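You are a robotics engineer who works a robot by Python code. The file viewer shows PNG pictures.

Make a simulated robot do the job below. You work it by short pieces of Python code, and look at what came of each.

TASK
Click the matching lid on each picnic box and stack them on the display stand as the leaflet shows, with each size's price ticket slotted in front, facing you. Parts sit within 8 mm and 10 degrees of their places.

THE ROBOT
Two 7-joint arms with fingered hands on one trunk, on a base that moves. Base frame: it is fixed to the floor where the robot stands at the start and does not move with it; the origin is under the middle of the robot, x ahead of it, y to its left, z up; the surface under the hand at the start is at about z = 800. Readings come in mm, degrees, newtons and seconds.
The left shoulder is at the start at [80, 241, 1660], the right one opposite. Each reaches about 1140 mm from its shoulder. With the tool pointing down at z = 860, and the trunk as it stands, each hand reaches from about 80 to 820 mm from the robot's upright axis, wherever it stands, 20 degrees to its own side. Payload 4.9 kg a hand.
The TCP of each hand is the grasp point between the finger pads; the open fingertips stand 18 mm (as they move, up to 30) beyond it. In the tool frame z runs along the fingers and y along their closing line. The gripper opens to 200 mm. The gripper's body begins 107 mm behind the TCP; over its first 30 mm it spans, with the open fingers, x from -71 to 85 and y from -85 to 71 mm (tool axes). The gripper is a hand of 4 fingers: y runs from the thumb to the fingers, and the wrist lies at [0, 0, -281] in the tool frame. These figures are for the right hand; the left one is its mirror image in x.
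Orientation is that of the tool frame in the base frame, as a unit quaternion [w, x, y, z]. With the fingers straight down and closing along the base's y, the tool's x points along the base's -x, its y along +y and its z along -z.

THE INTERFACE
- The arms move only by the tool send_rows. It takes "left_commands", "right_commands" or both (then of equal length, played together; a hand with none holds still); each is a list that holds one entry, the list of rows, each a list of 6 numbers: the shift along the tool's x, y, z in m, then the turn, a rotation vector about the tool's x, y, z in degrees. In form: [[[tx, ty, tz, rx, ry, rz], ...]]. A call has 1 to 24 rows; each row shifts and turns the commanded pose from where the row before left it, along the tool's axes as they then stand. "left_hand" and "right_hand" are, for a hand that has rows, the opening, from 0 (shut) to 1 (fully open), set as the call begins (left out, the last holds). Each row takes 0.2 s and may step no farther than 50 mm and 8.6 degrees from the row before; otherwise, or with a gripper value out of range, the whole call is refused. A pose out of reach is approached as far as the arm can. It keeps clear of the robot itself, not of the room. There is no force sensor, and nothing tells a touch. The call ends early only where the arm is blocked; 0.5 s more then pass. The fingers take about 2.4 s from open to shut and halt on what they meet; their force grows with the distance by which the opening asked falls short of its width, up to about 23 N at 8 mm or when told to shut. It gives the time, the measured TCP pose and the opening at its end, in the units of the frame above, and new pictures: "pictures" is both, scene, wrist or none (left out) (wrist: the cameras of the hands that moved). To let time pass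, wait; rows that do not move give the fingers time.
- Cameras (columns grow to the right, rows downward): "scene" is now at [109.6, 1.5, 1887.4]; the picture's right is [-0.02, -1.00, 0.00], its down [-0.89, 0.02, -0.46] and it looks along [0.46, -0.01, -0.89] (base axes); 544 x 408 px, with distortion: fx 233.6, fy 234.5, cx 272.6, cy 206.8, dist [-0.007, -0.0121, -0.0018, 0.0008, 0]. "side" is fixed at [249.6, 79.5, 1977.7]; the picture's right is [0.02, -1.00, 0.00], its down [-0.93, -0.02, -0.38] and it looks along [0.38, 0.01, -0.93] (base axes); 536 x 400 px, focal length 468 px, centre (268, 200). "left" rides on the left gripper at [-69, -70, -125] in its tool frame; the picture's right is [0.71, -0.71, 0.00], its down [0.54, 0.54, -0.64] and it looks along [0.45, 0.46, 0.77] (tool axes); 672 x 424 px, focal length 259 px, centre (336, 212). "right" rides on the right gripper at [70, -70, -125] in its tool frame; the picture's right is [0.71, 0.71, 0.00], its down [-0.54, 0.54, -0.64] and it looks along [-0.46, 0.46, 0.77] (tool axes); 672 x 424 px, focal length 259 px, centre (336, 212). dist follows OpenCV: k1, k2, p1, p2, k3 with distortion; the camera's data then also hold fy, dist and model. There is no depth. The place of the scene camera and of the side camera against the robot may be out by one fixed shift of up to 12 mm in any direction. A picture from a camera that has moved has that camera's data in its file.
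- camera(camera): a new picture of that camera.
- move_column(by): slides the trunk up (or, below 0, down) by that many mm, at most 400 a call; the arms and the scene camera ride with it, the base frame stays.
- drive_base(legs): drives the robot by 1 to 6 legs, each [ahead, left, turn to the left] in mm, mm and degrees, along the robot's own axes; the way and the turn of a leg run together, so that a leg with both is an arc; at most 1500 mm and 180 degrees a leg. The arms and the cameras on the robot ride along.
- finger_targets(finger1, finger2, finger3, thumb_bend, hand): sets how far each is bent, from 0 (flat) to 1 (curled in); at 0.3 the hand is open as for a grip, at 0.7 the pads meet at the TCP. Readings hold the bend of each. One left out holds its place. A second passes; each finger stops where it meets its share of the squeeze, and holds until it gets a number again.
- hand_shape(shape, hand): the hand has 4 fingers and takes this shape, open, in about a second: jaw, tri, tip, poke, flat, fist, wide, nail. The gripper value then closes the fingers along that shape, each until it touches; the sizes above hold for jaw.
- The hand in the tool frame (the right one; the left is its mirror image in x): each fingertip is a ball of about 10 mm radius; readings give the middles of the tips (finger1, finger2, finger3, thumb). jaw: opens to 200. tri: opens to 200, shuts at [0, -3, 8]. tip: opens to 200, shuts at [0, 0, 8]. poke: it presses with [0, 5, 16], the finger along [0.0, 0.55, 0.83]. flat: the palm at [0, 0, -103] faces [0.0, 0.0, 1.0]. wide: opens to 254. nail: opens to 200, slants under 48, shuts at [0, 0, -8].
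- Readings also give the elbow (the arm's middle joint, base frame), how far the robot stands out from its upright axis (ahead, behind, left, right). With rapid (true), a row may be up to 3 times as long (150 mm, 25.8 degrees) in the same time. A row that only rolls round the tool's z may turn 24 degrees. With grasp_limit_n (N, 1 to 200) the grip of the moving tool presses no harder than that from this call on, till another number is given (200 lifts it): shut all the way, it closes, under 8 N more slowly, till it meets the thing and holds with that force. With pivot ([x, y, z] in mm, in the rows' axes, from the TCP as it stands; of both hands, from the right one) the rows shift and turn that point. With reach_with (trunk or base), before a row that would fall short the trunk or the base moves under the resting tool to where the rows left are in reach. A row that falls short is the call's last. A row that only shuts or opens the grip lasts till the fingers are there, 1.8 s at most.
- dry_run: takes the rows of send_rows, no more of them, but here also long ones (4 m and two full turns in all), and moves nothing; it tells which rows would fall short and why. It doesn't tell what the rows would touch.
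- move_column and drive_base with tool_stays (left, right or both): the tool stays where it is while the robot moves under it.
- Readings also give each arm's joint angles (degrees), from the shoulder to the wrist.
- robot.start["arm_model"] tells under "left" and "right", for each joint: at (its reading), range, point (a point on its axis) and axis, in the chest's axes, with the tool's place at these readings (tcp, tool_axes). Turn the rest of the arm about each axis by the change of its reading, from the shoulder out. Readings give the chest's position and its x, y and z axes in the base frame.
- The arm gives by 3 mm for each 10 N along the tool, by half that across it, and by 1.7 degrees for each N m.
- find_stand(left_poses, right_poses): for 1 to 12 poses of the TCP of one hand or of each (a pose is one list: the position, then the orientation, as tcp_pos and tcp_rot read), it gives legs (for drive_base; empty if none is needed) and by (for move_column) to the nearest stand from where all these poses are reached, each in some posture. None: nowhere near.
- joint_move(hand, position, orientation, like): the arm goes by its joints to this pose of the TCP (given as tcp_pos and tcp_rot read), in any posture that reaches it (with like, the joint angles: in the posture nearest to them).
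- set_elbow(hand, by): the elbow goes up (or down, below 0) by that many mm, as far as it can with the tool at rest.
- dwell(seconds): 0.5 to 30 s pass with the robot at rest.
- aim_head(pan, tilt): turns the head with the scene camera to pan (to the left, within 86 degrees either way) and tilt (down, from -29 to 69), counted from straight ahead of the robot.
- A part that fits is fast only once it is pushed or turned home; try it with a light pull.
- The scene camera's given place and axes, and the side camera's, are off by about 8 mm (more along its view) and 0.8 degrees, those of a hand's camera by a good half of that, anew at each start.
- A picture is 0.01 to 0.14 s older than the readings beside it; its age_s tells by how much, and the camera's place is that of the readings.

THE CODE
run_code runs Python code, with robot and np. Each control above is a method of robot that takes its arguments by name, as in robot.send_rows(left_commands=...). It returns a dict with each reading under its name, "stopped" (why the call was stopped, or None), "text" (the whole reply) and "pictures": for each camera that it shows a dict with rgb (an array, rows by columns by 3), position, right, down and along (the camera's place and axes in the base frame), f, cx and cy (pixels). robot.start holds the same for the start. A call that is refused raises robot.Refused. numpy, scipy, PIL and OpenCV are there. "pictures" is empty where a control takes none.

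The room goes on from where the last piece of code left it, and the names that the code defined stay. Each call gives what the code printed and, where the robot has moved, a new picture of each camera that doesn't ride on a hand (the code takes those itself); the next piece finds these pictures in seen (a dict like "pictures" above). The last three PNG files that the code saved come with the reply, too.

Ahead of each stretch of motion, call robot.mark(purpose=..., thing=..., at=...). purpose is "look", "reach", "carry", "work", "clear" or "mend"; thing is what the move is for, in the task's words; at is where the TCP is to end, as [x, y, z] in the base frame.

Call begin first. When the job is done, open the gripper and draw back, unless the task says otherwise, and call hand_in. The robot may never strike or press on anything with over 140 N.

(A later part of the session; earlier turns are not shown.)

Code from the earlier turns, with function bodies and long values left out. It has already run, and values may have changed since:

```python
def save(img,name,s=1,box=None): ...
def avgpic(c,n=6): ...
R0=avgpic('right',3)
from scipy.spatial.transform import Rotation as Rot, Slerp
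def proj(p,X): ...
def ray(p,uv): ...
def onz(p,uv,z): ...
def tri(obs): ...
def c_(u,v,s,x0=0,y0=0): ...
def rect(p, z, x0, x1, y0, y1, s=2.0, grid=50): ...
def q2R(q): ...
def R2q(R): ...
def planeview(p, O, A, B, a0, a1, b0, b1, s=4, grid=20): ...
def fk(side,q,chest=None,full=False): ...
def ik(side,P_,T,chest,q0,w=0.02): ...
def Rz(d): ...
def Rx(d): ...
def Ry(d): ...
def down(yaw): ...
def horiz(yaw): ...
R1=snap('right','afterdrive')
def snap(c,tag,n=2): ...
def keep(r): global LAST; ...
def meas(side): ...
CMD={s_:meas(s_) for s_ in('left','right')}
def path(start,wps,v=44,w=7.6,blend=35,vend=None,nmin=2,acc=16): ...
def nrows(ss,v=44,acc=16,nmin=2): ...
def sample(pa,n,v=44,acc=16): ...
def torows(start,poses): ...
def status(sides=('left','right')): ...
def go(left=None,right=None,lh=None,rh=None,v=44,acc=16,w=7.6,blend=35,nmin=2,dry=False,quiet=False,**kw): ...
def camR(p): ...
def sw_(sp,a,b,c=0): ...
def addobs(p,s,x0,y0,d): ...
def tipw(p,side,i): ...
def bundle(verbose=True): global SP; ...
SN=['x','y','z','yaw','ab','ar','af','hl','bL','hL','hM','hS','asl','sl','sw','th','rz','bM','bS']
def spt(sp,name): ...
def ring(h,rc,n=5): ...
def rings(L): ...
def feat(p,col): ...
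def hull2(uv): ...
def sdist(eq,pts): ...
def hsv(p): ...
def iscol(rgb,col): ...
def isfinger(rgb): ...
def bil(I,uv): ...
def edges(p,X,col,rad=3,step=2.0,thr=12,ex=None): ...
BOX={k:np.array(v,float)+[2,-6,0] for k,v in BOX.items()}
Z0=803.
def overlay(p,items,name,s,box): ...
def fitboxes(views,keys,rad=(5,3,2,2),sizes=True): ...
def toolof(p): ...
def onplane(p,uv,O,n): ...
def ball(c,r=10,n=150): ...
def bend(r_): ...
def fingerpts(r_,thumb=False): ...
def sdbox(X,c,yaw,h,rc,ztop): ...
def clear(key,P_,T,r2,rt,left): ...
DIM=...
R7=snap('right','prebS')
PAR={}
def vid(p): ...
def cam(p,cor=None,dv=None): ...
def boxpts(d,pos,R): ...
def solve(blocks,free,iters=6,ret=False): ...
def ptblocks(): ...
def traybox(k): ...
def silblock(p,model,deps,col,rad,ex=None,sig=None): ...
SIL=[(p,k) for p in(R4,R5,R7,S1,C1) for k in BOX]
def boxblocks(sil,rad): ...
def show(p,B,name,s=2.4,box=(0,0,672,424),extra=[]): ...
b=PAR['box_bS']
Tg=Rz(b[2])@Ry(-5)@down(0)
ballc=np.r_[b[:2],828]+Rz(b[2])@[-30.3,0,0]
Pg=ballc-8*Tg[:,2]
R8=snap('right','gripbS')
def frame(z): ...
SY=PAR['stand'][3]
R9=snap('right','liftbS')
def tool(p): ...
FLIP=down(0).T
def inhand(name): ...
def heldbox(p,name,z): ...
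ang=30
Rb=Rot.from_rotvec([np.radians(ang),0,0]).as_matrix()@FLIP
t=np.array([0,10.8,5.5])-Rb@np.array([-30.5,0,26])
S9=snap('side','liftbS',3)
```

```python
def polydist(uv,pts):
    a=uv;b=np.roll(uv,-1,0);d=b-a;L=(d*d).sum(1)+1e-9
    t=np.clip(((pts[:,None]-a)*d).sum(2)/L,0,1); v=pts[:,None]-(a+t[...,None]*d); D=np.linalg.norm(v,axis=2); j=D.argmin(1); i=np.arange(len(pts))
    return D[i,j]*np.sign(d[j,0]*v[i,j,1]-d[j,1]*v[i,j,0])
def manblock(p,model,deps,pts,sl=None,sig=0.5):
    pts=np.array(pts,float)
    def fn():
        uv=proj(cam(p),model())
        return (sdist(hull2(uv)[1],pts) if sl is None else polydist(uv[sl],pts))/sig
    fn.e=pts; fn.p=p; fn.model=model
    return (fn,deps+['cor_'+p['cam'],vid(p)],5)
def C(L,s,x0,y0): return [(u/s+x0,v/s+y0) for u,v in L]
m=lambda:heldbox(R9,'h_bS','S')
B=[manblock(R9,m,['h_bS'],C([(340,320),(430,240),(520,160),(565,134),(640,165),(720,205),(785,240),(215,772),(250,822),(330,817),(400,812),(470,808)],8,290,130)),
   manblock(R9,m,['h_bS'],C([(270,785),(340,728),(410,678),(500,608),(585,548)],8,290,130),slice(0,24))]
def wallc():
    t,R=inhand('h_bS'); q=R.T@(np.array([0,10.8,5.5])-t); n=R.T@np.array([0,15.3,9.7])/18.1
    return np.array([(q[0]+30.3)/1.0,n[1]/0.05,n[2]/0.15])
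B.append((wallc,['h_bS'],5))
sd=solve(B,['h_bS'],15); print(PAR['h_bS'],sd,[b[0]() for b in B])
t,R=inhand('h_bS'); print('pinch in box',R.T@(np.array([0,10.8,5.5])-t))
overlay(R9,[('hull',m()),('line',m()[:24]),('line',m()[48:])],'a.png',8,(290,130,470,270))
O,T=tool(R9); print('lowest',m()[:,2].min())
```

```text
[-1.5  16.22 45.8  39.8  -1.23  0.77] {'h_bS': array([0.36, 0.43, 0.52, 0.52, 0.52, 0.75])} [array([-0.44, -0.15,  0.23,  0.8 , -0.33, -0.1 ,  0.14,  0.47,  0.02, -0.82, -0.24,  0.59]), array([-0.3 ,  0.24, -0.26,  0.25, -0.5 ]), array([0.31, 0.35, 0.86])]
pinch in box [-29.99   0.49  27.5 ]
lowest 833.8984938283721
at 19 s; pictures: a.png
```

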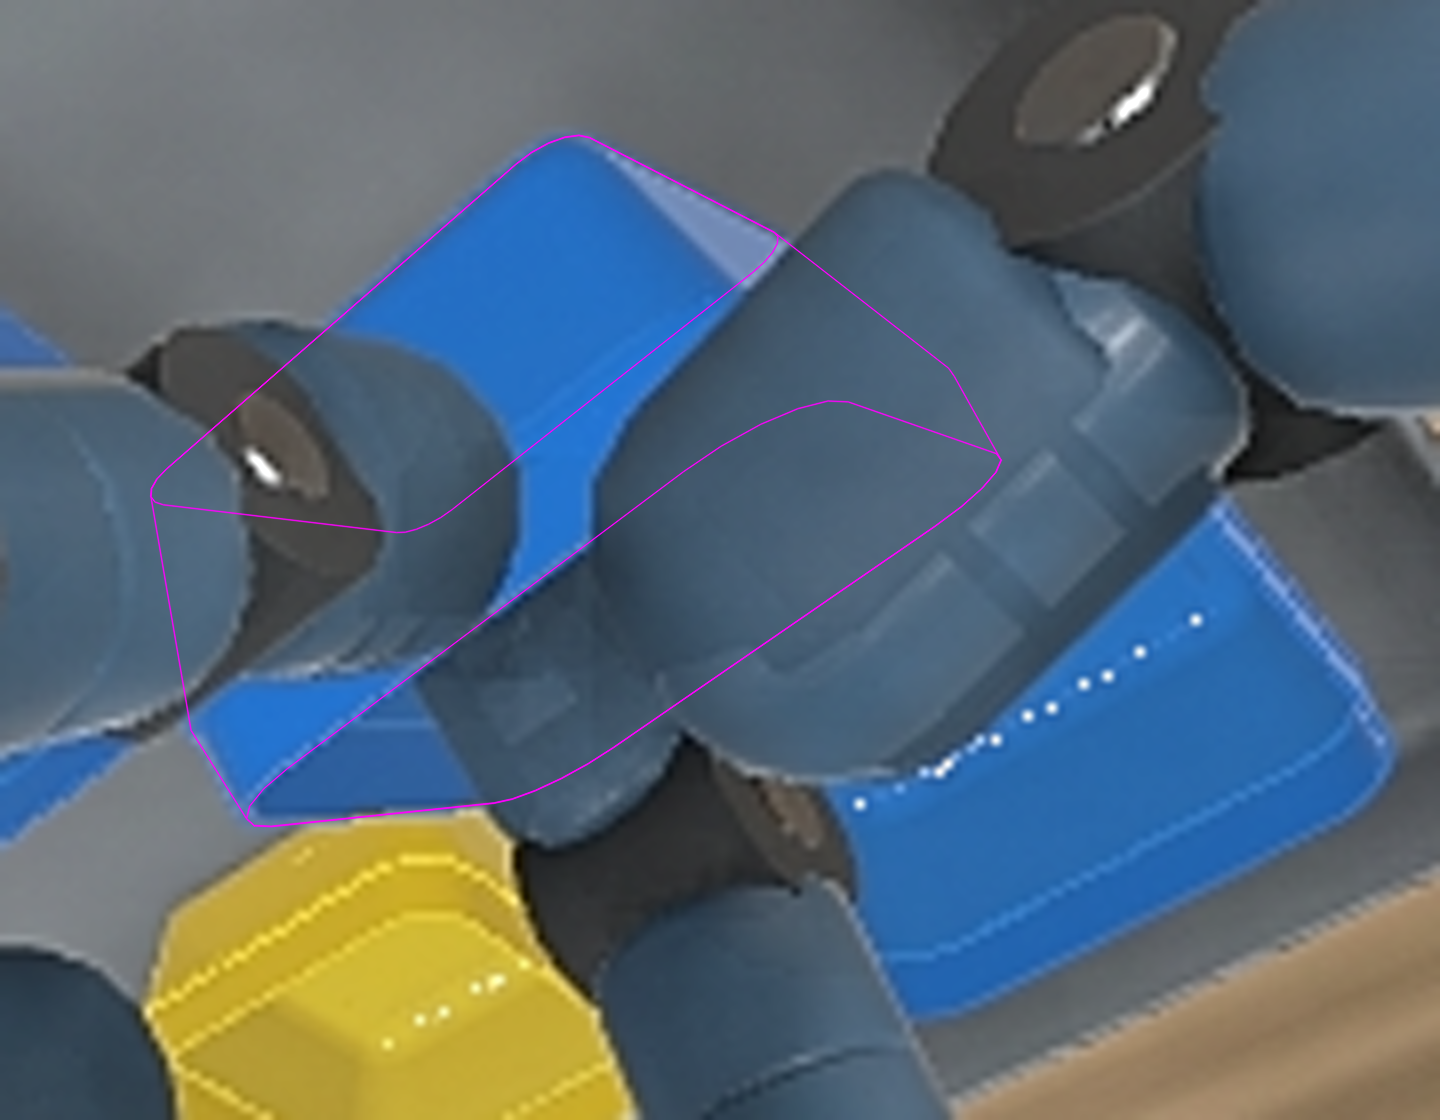

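```python
def handfor(name,pos,R):
    t,Ro=inhand(name); T=R@Ro.T; return np.array(pos)-T@t,T
Pp,Tp=handfor('h_bS',frame('S')+[0,0,12],Rz(SY)); print(Pp,Tp[:,2])
p0,T0=CMD['right']
def mid(A,B,f): return Slerp([0,1],Rot.from_matrix([A,B]))(f).as_matrix()
wp=[(p0+[-5,25,22],mid(T0,Tp,0.15)),(Pp+[0,-25,32],mid(T0,Tp,0.95)),(Pp,Tp)]
go(right=wp,dry=True)
go(right=wp,v=36,acc=12)
R10=snap('right','preplace bS'); S10=snap('side','preplace bS',3)
def framepts(z):
    return np.array([spt(PAR['stand'],z+'q'+c) for c in('BL','BR','FR','FL')])
m=lambda:heldbox(R10,'h_bS','S')
overlay(R10,[('hull',m()),('line',m()[:24]),('line',m()[48:]),('line',framepts('S')),('line',framepts('M'))],'a.png',6,(260,110,500,290))
save(R10['rgb'],'b.png',2)
overlay(S10,[('hull',m())],'c.png',8,(230,170,370,310))
```

```text
[574.5   24.78 852.86] [ 0.62 -0.16 -0.77]
9 rows: every row is in reach
right fingertips at the last pose, as now bent (base frame): [[560.0, 65.0, 884.0], [594.0, 19.0, 857.0], [541.0, -3.0, 883.0], [577.0, 24.0, 855.0]]
right t 21.2 pos [571.9  23.4 854.6] err [-2.6  -1.38  1.74] rot err [-0.28  0.08 -0.02] w 37.5 fingers bend [0.75, 0.66, 0.75, 0.8] 
   tips [[34.9, 0.0, -38.6], [-0.2, 18.5, 10.3], [-34.7, 0.3, -38.9], [0.2, 4.1, 0.5]] q [-44.1, -15.4, 5.6, 97.3, -31.1, -55.8, 57.3] chest z 1610.0
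at 21 s; pictures: scene, side, a.png, b.png, c.png
```

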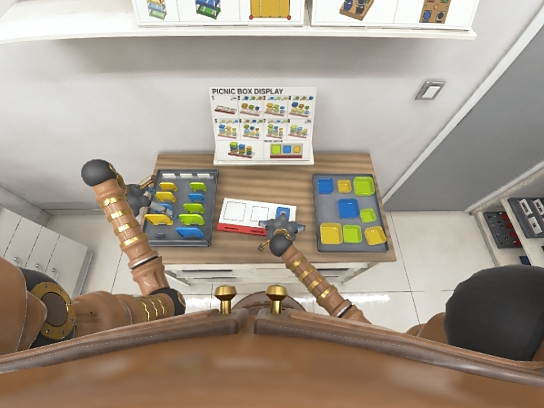

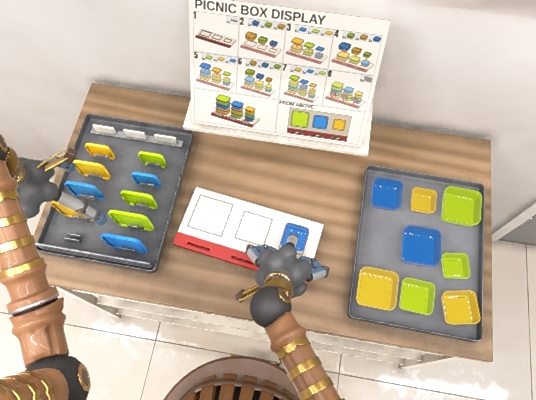

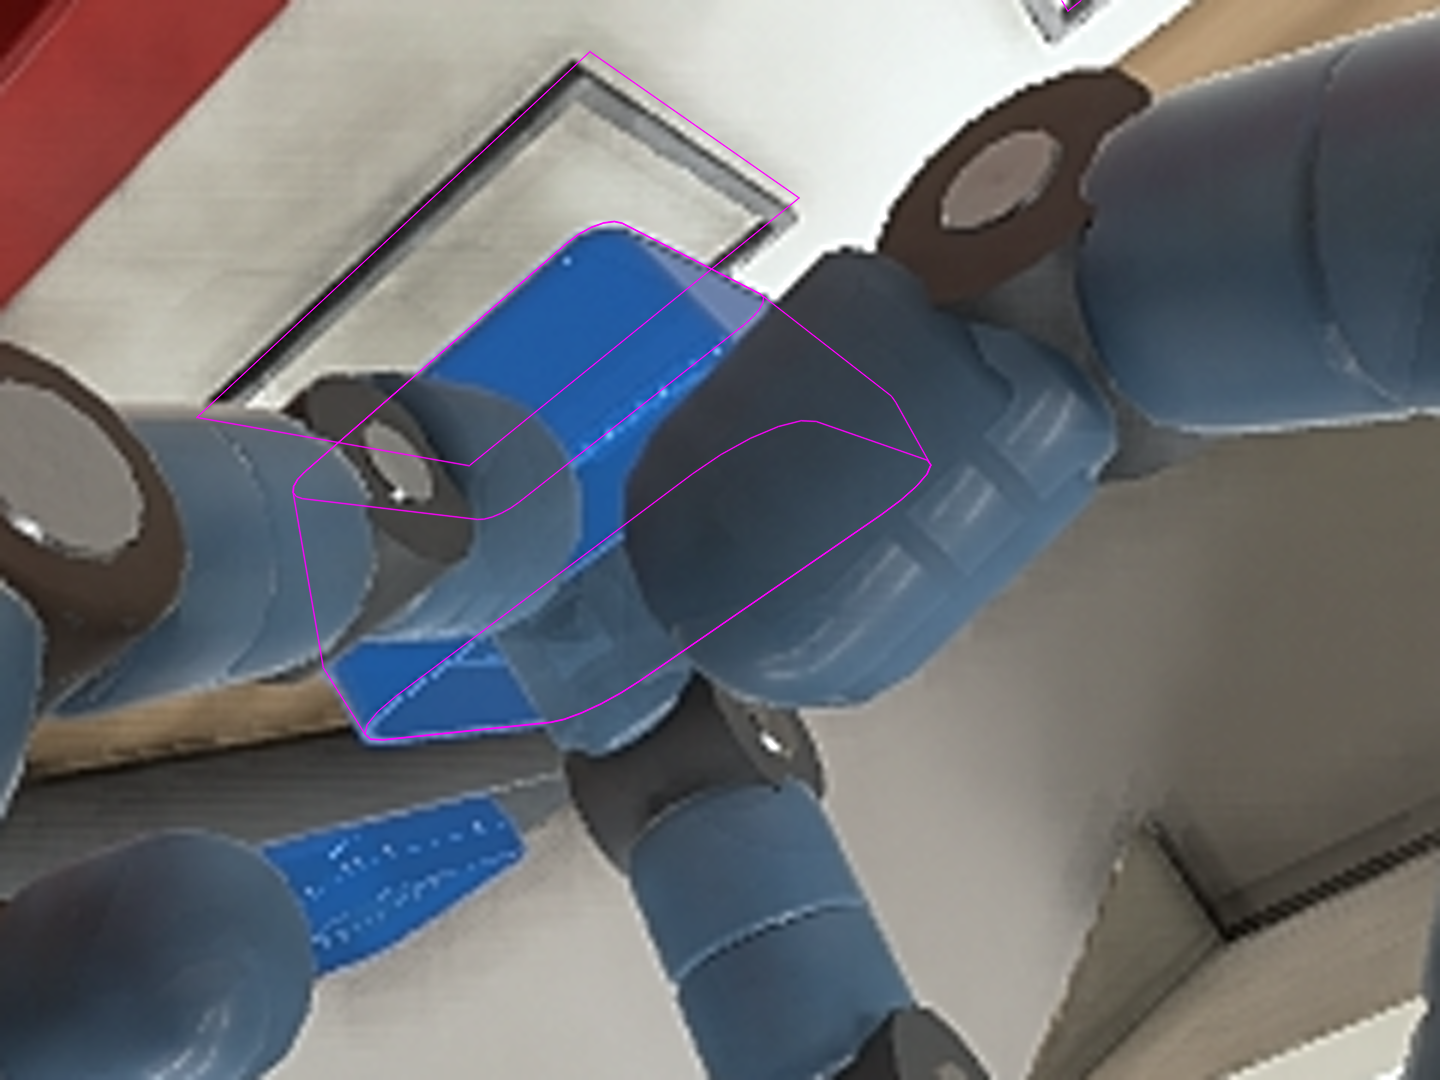

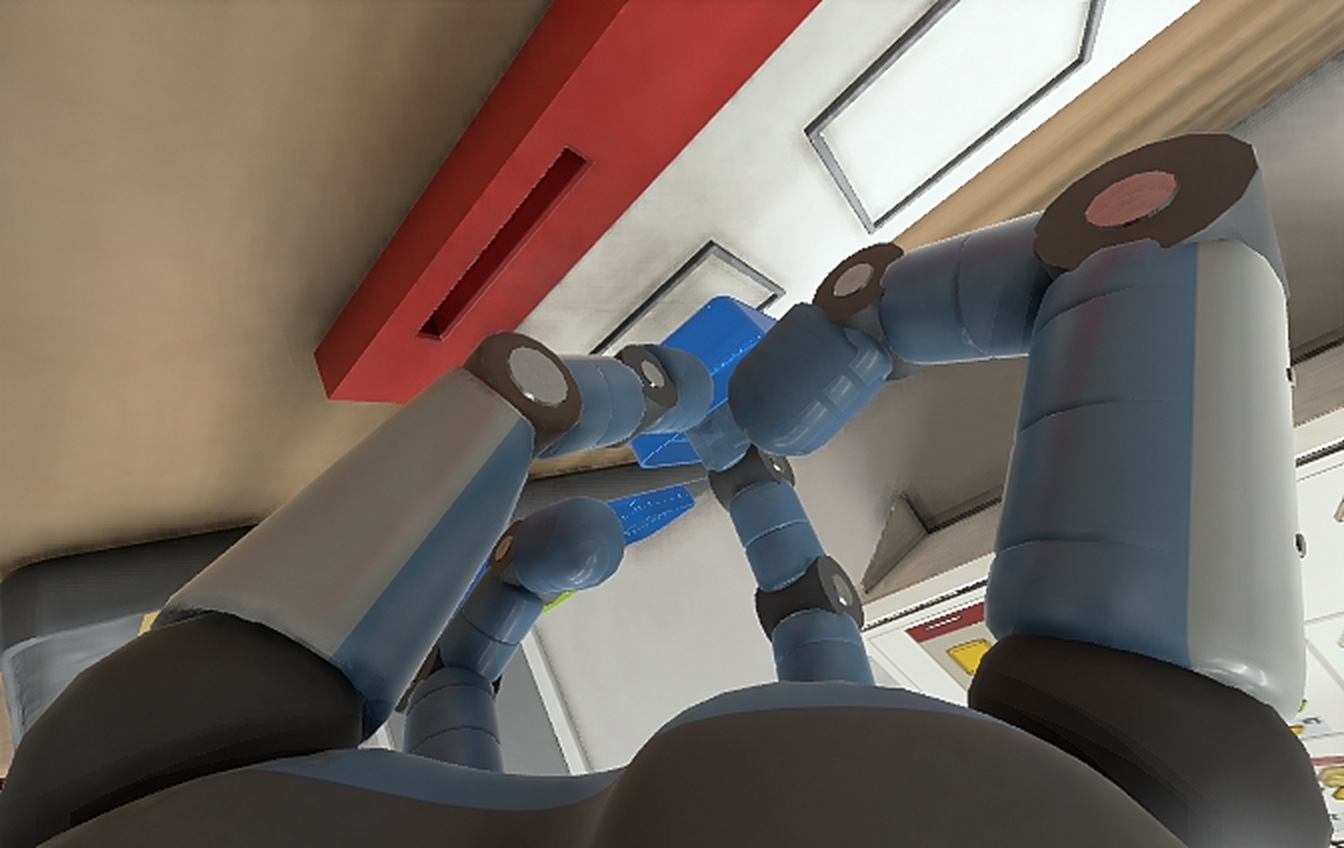

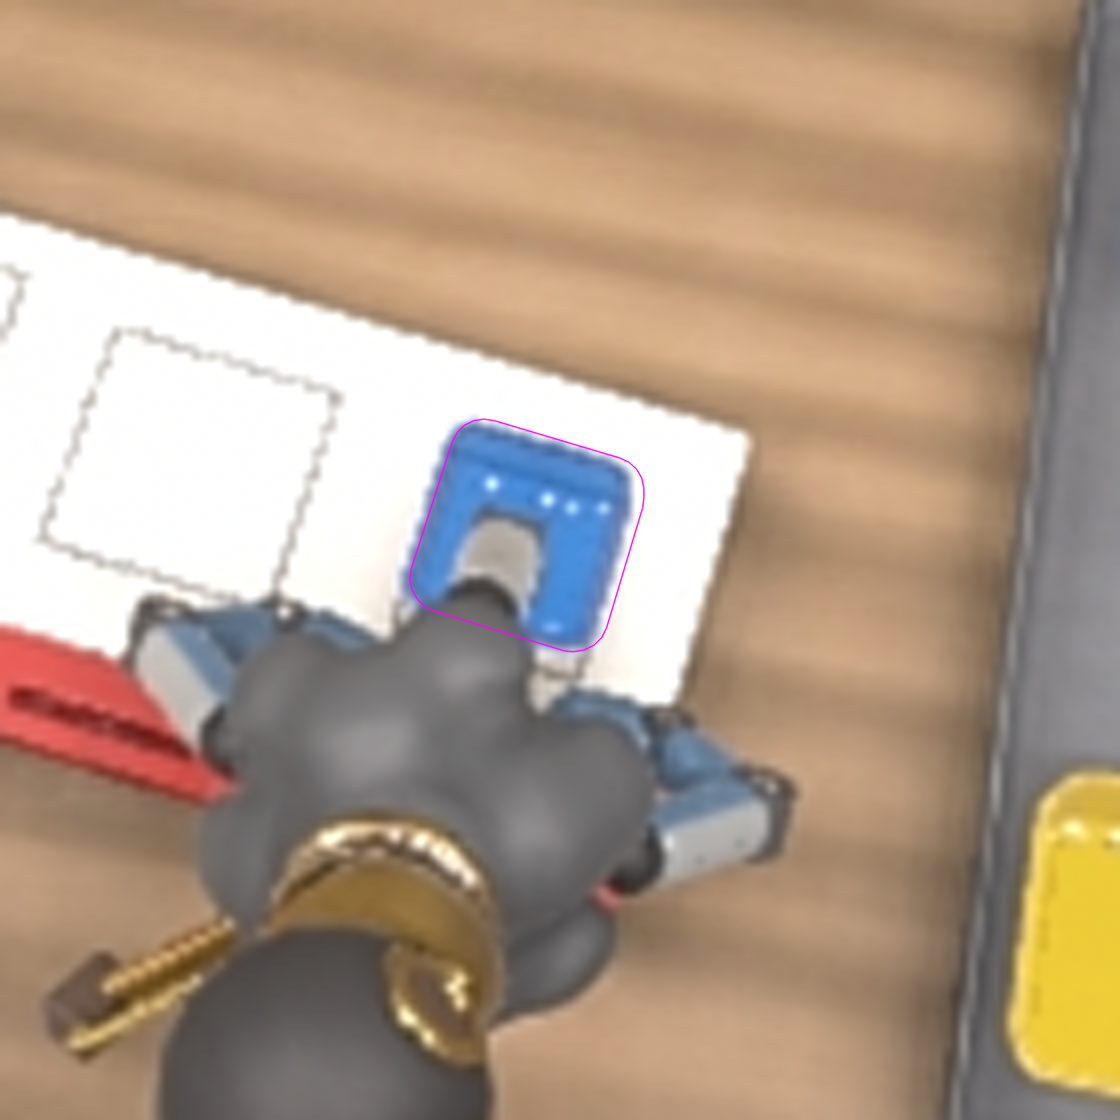

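```python
def ribblock(p,zs='SML',rad=6,sig=0.9):
    I=p['rgb'].astype(np.float32); Lm=I.min(2); items=[]
    for z in zs:
        F=framepts(z)
        for i in range(4):
            a,b=F[i],F[(i+1)%4]; X=a+np.linspace(0.1,0.9,14)[:,None]*(b-a)
            c=cam(p); dep=(X-c['position'])@c['along']
            if dep.min()<30: continue
            U=proj(c,X); t=U[-1]-U[0]; t/=np.linalg.norm(t); n=np.array([t[1],-t[0]])
            for u,dp in zip(U,dep):
                w=2.5*p['f']/dp; o=np.arange(-rad-w,rad+w+.01,0.2)
                q=u+o[:,None]*n
                if q.min()<2 or q[:,0].max()>I.shape[1]-2 or q[:,1].max()>I.shape[0]-2: continue
                pr=np.mean([bil(Lm,(q+k*t)[None])[0] for k in(-1,0,1)],0); col=bil(I,q[None])[0]
                if (col.max(1)-col.min(1)).max()>32: continue
                lo=min(pr[:4].mean(),pr[-4:].mean())
                if lo<135 or pr.min()>lo-35: continue
                bg=np.linspace(pr[:4].mean(),pr[-4:].mean(),len(pr)); d=bg-pr; k=np.where(d>max(25,0.3*d.max()))[0]
                if len(k)==0 or k[0]<3 or k[-1]>len(o)-4 or (o[k[-1]]-o[k[0]])>2*w+2.5: continue
                items.append((z,i,u+n*(o[k[0]]+o[k[-1]])/2))
    if len(items)<4: return None
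    e=np.array([x[2] for x in items]); zi=['SML'.index(x[0])*4+x[1] for x in items]; zj=['SML'.index(x[0])*4+(x[1]+1)%4 for x in items]
    def fn():
        c=cam(p); X=np.vstack([framepts(z) for z in'SML'])-c['position']; N=np.cross(X[zi],X[zj]); N/=np.linalg.norm(N,axis=1)[:,None]
        return (ray(c,e)*N).sum(1)*p['f']/sig
    fn.e=e; fn.p=p; fn.model=lambda:framepts('S')
    return (fn,['stand','cor_'+p['cam'],vid(p)],1.0)
addobs(R10,2,0,0,dict(FR=(330,399),FRb=(314,355),SsFL=(567,145),SsBL=(594,162),SsFR=(418,332),SsBR=(440,341)))
RIBV=[R0,R1,R10]
SIL+=[(R10,'bM')]
HELD=[(R9,'h_bS','bS'),(R10,'h_bS','bS')]
for rad in(6,3):
    RB=[b for b in(ribblock(p,rad=rad) for p in RIBV) if b]
    BB=boxblocks(SIL,2); Ball=ptblocks()+BB+RB
    sd=solve(Ball,[d for b in Ball for d in b[1]],3)
for k in ['cor_right','cor_side','stand',vid(R10),vid(R7),'dim_S','dim_M','dim_L']: print(k,PAR[k],'+-',sd[k])
m9=lambda:heldbox(R9,'h_bS','S')
B=[manblock(R9,m9,['h_bS'],C([(340,320),(430,240),(520,160),(565,134),(640,165),(720,205),(785,240),(215,772),(250,822),(330,817),(400,812),(470,808)],8,290,130)),
   manblock(R9,m9,['h_bS'],C([(270,785),(340,728),(410,678),(500,608),(585,548)],8,290,130),slice(0,24)),(wallc,['h_bS'],5),silblock(S10,m,['h_bS'],'b',2)]
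solve(B,['h_bS'],8); print(PAR['h_bS'])
O,T=tool(R10); t,R=inhand('h_bS'); SY=PAR['stand'][3]
print('box - frame',O+T@t-frame('S'),np.degrees(Rot.from_matrix(T@R@Rz(-SY)).as_rotvec()),'tool-cmd',O-CMD['right'][0])
overlay(R10,[('hull',m()),('line',framepts('S')),('line',framepts('M')),('pts',RB[-1][0].e)],'a.png',4,(180,0,580,250))
```

```text
cor_right [-0.23  1.94  5.48 -0.43  0.14 -0.24] +- [0.5  0.68 0.8  0.06 0.09 0.08]
cor_side [ 7.12 -3.86 -4.43 -0.09  0.01  0.49] +- [2.65 3.11 2.26 0.15 0.12 0.1 ]
stand [ 648.34  124.41  816.59  -17.08   65.82  -67.96 -102.88  179.82  113.08   47.14   39.08   31.11  -90.26   31.5     4.02   15.37   -0.39   -8.09 -118.07] +- [0.54 0.55 0.86 0.1  0.34 0.27 0.27 0.36 0.28 0.14 0.11 0.1  0.23 0.11 0.07 0.27 0.16 0.21 0.31]
dv_22 [ 0.13  0.84  0.1   0.03 -0.04  0.07] +- [0.5  0.48 0.46 0.07 0.07 0.06]
dv_16 [ 0.06 -0.92 -0.28 -0.04 -0.01  0.02] +- [0.5  0.49 0.45 0.06 0.06 0.06]
dim_S [31.22 25.63 10.51 32.2 ] +- [0.12 0.34 0.29 0.53]
dim_M [39.34 32.67 13.83 36.32] +- [0.16 0.44 0.45 0.55]
dim_L [47.   41.63 16.44 40.3 ] +- [0.21 0.27 0.32 0.54]
[-0.98 15.49 45.77 40.05 -1.37  0.85]
box - frame [-1.26  0.65 11.39] [-0.17  0.45 -0.03] tool-cmd [-1.49 -0.68  0.47]
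at 21 s; pictures: a.png
```

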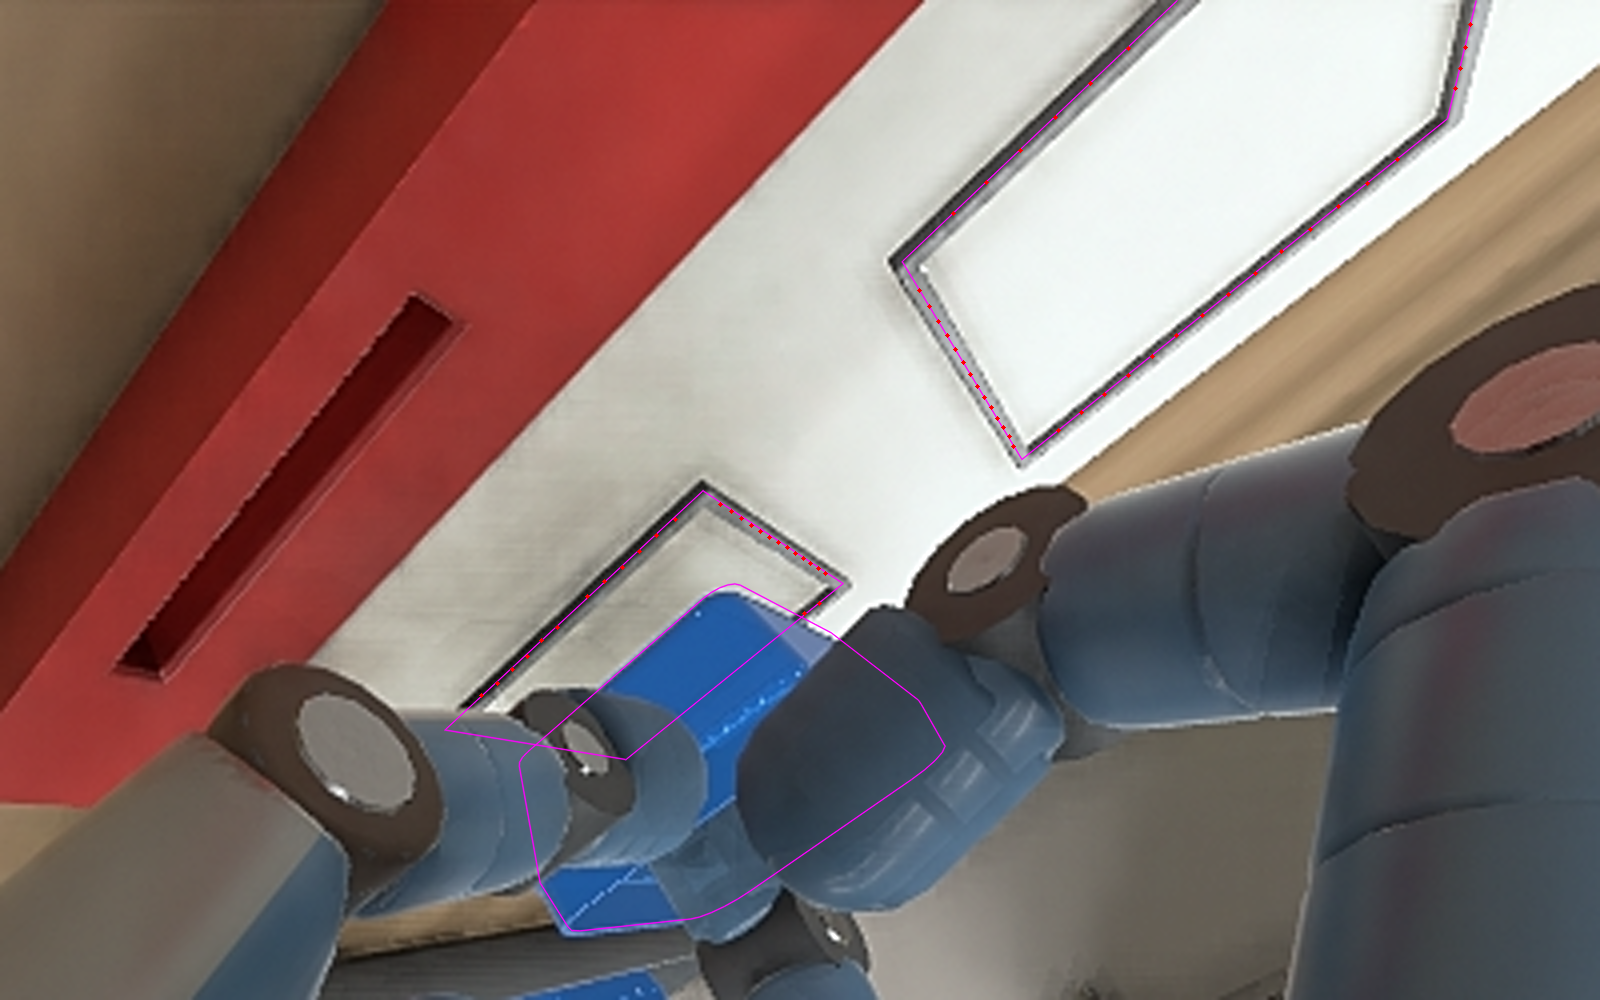

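```python
p0,T0=CMD['right']
go(right=[(p0+[1.0,-0.3,-11.6],T0)],acc=5)
R11=snap('right','down bS')
robot.mark(purpose='clear',thing='small blue picnic box',at=(CMD['right'][0]+[0,0,60]).round().tolist())
r=keep(robot.finger_targets(finger2=0.62,thumb_bend=0.665,hand='right')); status(['right'])
R12=snap('right','rel bS')
save(np.vstack([R11['rgb'][100:280,240:500],R12['rgb'][100:280,240:500]]),'a.png',4)
```

```text
right t 22.3 pos [574.9  23.8 842.3] err [-0.6  -0.68  1.04] rot err [-0.19  0.15  0.01] w 37.0 fingers bend [0.75, 0.66, 0.75, 0.8] 
   tips [[34.9, 0.0, -38.6], [-0.2, 18.5, 10.3], [-34.7, 0.3, -38.9], [-0.3, 4.4, -0.7]] q [-43.8, -14.6, 5.8, 95.1, -31.4, -54.2, 57.9] chest z 1610.0
right t 23.6 pos [576.9  23.2 843.8] err [ 1.4  -1.28  2.54] rot err [-0.16  0.03  0.1 ] w 43.5 fingers bend [0.75, 0.62, 0.75, 0.65] 
   tips [[34.9, 0.0, -38.6], [0.1, 28.5, 9.0], [-34.7, 0.3, -38.9], [0.1, -20.2, 4.6]] q [-43.8, -14.6, 5.8, 95.3, -31.2, -54.3, 57.6] chest z 1610.0
at 24 s; pictures: scene, side, a.png
```

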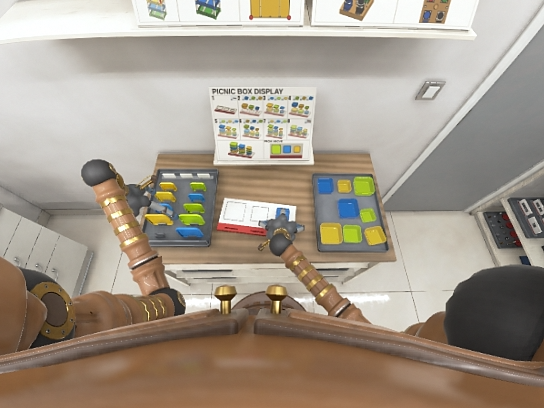

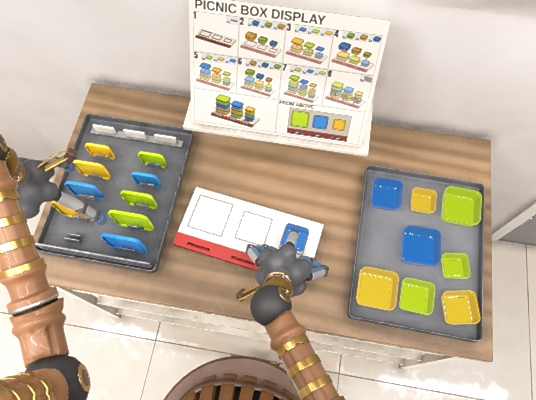

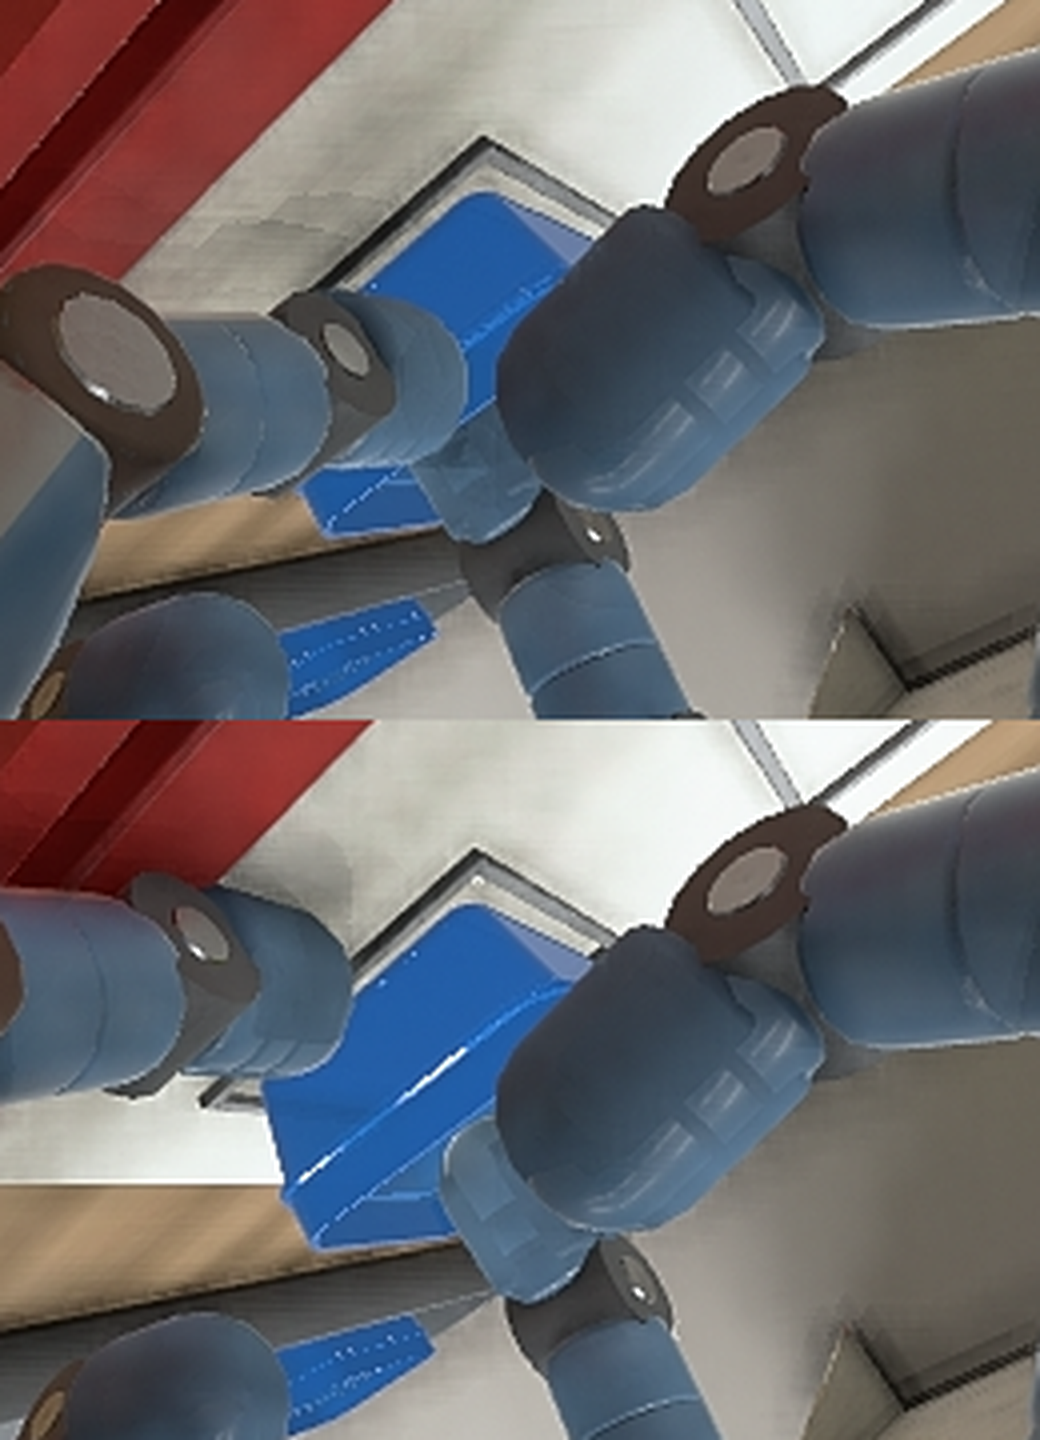

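```python
def sync():
    global BOX,DIM,Z0
    BOX={k:PAR['box_'+k] for k in BOX}; DIM={z:PAR['dim_'+z] for z in'SML'}; Z0=float(PAR['z0'][0])
sync(); INTRAY=[k for k in BOX if k!='bS']
b=BOX['gM']; rim=Z0+DIM['M'][3]
for dx in(0,-2): print(clear('gM',np.r_[b[:2],rim-6+8]+Rz(b[2])@[dx,0,0],down(b[2]),54,54,INTRAY))
p0,T0=CMD['right']
pre=np.r_[b[:2],rim+42]
robot.mark(purpose='reach',thing='medium green picnic box',at=np.r_[b[:2],rim+2].round().tolist())
wp=[(p0+[0,0,55],T0),(pre+[10,40,22],mid(T0,down(b[2]),0.9)),(pre,down(b[2]))]
go(right=wp,dry=True)
go(right=wp,blend=22)
r=keep(robot.finger_targets(finger2=bend(54),thumb_bend=bend(54),hand='right')); status(['right'])
R13=snap('right','pre gM'); S13=snap('side','pre gM',4); C13=snap('scene','pre gM',4)
SIL+=[(R13,k) for k in INTRAY]
BB=boxblocks([(R13,k) for k in INTRAY],2.5)
show(R13,BB,'a.png'); 
overlay(S13,[('hull',boxpts(DIM['S'],frame('S'),Rz(SY)))],'b.png',8,(165,175,335,295))
```

```text
{'f2': ('bL', 8.6, 'tray', 118.3), 'th': ('yL', 41.8, 'tray', 11.3)}
{'f2': ('bL', 10.2, 'tray', 116.3), 'th': ('yL', 42.4, 'tray', 9.6)}
11 rows: every row is in reach
right fingertips at the last pose, as now bent (base frame): [[478.0, -254.0, 921.0], [498.0, -294.0, 873.0], [462.0, -322.0, 921.0], [450.0, -283.0, 878.0]]
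right t 26.4 pos [ 468.  -289.4  882.2] err [-1.46 -1.95  1.14] rot err [ 0.25  0.05 -0.06] w 43.6 fingers bend [0.75, 0.62, 0.75, 0.67] 
   tips [[34.9, 0.0, -38.6], [0.6, 30.1, 8.4], [-34.7, 0.3, -38.9], [-0.3, -15.5, 5.6]] q [-34.4, -7.6, 49.5, 100.6, 6.1, -95.7, -10.9] chest z 1610.5
right t 28.3 pos [ 469.8 -288.8  882. ] err [ 0.34 -1.35  0.94] rot err [-0.09 -0.07  0.1 ] w 65.0 fingers bend [0.75, 0.52, 0.75, 0.52] 
   tips [[34.9, 0.0, -38.6], [0.3, 55.2, 7.9], [-34.7, 0.3, -38.9], [0.1, -55.3, 8.3]] q [-34.4, -7.5, 49.5, 100.6, 5.7, -95.6, -11.0] chest z 1610.5
at 28 s; pictures: scene, side, a.png, b.png
```

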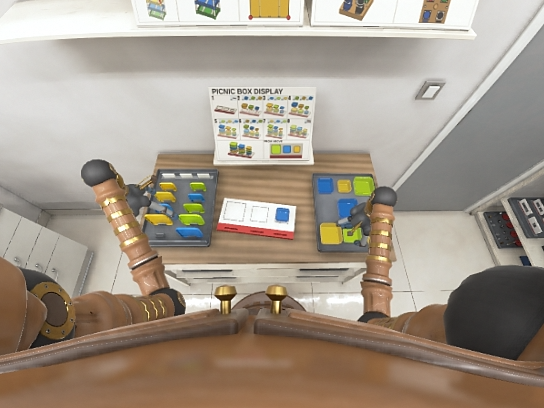

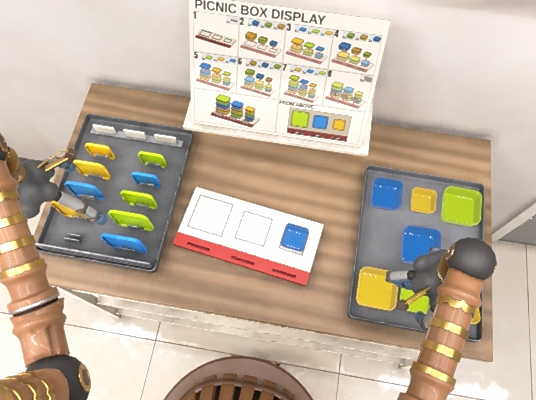

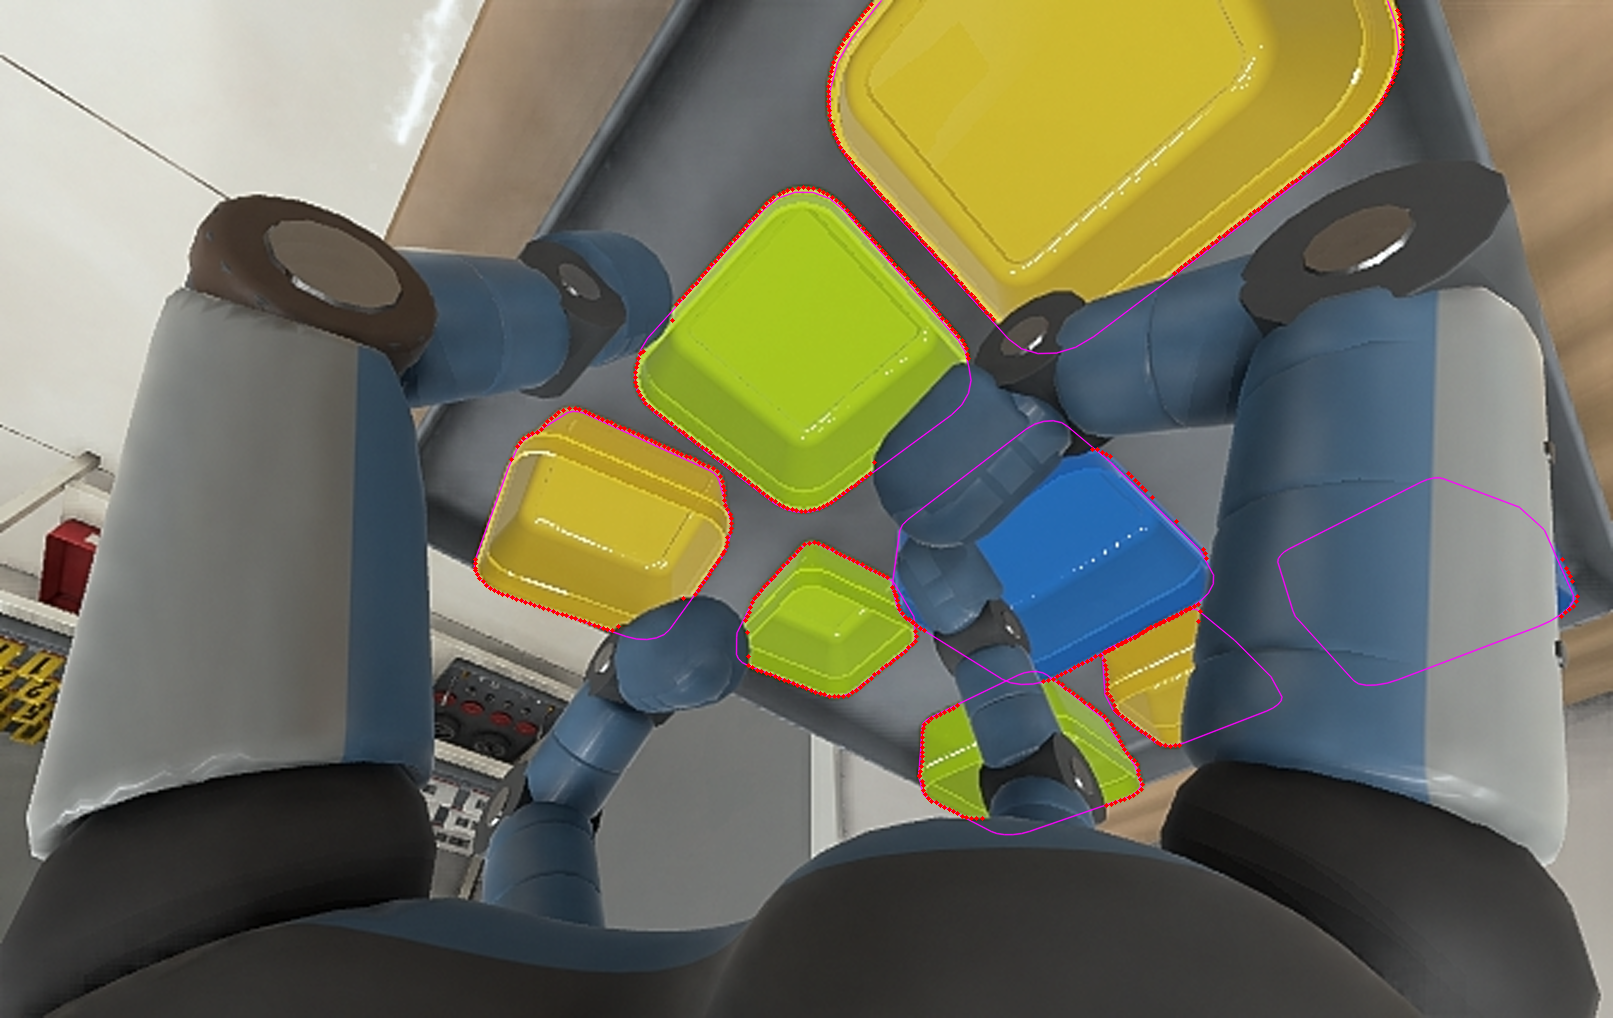

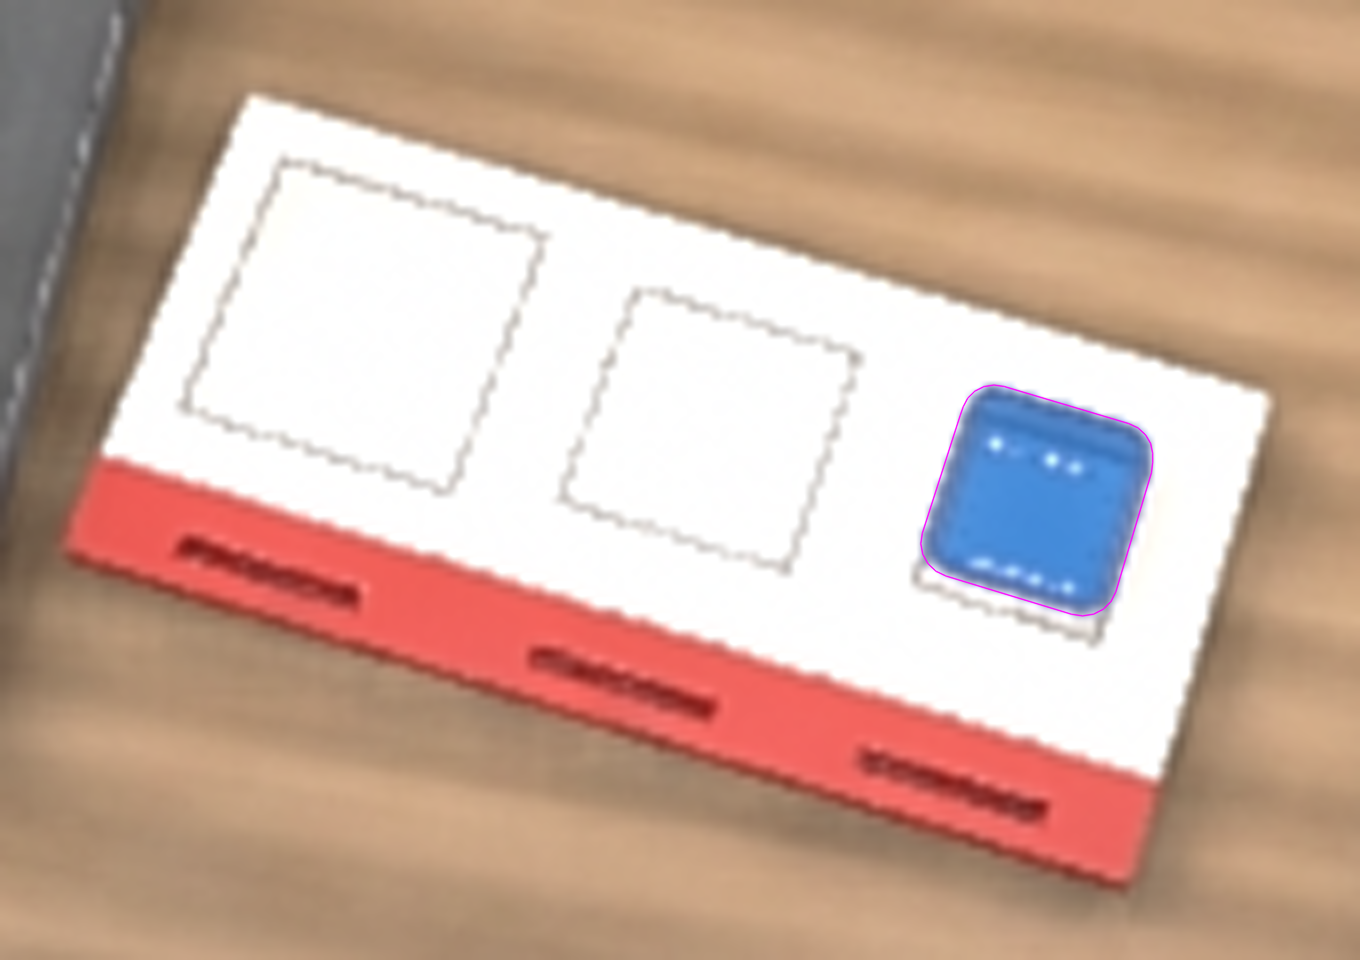

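```python
def fullBA(rad=2,it=3,extra=[]):
    RB=[b for b in(ribblock(p,rad=3) for p in RIBV) if b]
    Ball=ptblocks()+boxblocks(SIL,rad)+RB+extra
    sd=solve(Ball,[d for b in Ball for d in b[1]],it); sync()
    for k in ['cor_right','cor_left','cor_side','dim_S','dim_M','dim_L','neck','z0']: print(k,PAR[k],'+-',sd.get(k))
    print('stand',PAR['stand'][:4],sd['stand'][:4]); return sd
sd=fullBA(); SY=PAR['stand'][3]
print({k:BOX[k] for k in INTRAY})
b=BOX['gM']; rim=Z0+DIM['M'][3]
go(right=[(np.r_[b[:2],rim+2]+[0,0.5,0],down(b[2]))],acc=12)
r=keep(robot.finger_targets(finger2=bend(38),thumb_bend=bend(47),hand='right')); status(['right'])
R14=snap('right','grip gM'); save(R14['rgb'],'a.png',4,(180,80,500,330))
```

```text
cor_right [-0.03  2.13  5.48 -0.42  0.11 -0.19] +- [0.43 0.65 0.69 0.05 0.07 0.07]
cor_left [ 1.79  0.95 -2.61 -0.27  0.19 -0.14] +- [1.97 2.09 2.16 0.28 0.25 0.25]
cor_side [ 6.51 -3.05 -4.16 -0.05  0.03  0.54] +- [2.62 3.   1.95 0.14 0.12 0.09]
dim_S [31.17 25.71 10.59 32.26] +- [0.1  0.25 0.27 0.34]
dim_M [39.24 33.38 13.77 36.38] +- [0.11 0.28 0.27 0.33]
dim_L [47.14 41.81 16.53 40.01] +- [0.12 0.19 0.21 0.32]
neck [9.35 0.78 1.5 ] +- [0.37 0.08 0.01]
z0 [802.98] +- [0.91]
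stand [648.37 124.53 816.85 -17.12] [0.51 0.53 0.82 0.1 ]
{'bM': array([ 742.31, -237.12,   -9.97]), 'yS': array([ 724.74, -333.52,  -10.64]), 'gL': array([ 707.58, -429.7 ,  -12.21]), 'bL': array([ 597.42, -310.58,   -8.85]), 'gS': array([ 547.18, -393.3 ,   -1.65]), 'yL': array([ 486.88, -190.72,  -10.92]), 'gM': array([ 469.35, -286.95,  -12.89]), 'yM': array([ 443.37, -389.23,    1.85])}
right t 29.3 pos [ 470.1 -287.8  842.9] err [ 0.75 -1.35  1.54] rot err [ 0.18  0.14 -0.02] w 65.0 fingers bend [0.75, 0.52, 0.75, 0.52] 
   tips [[34.9, 0.0, -38.6], [0.3, 55.2, 7.9], [-34.7, 0.3, -38.9], [0.1, -55.3, 8.3]] q [-34.2, -7.3, 48.8, 95.2, 5.4, -90.4, -11.0] chest z 1610.5
right t 30.5 pos [ 470.  -287.9  843.3] err [ 0.65 -1.45  1.94] rot err [ 0.09  0.07 -0.02] w 61.7 fingers bend [0.75, 0.57, 0.75, 0.54] 
   tips [[34.9, 0.0, -38.6], [1.9, 42.0, 8.7], [-34.7, 0.3, -38.9], [0.2, -51.2, 7.8]] q [-34.2, -7.3, 48.7, 95.3, 5.5, -90.4, -11.0] chest z 1610.5
at 30 s; pictures: scene, side, a.png
```

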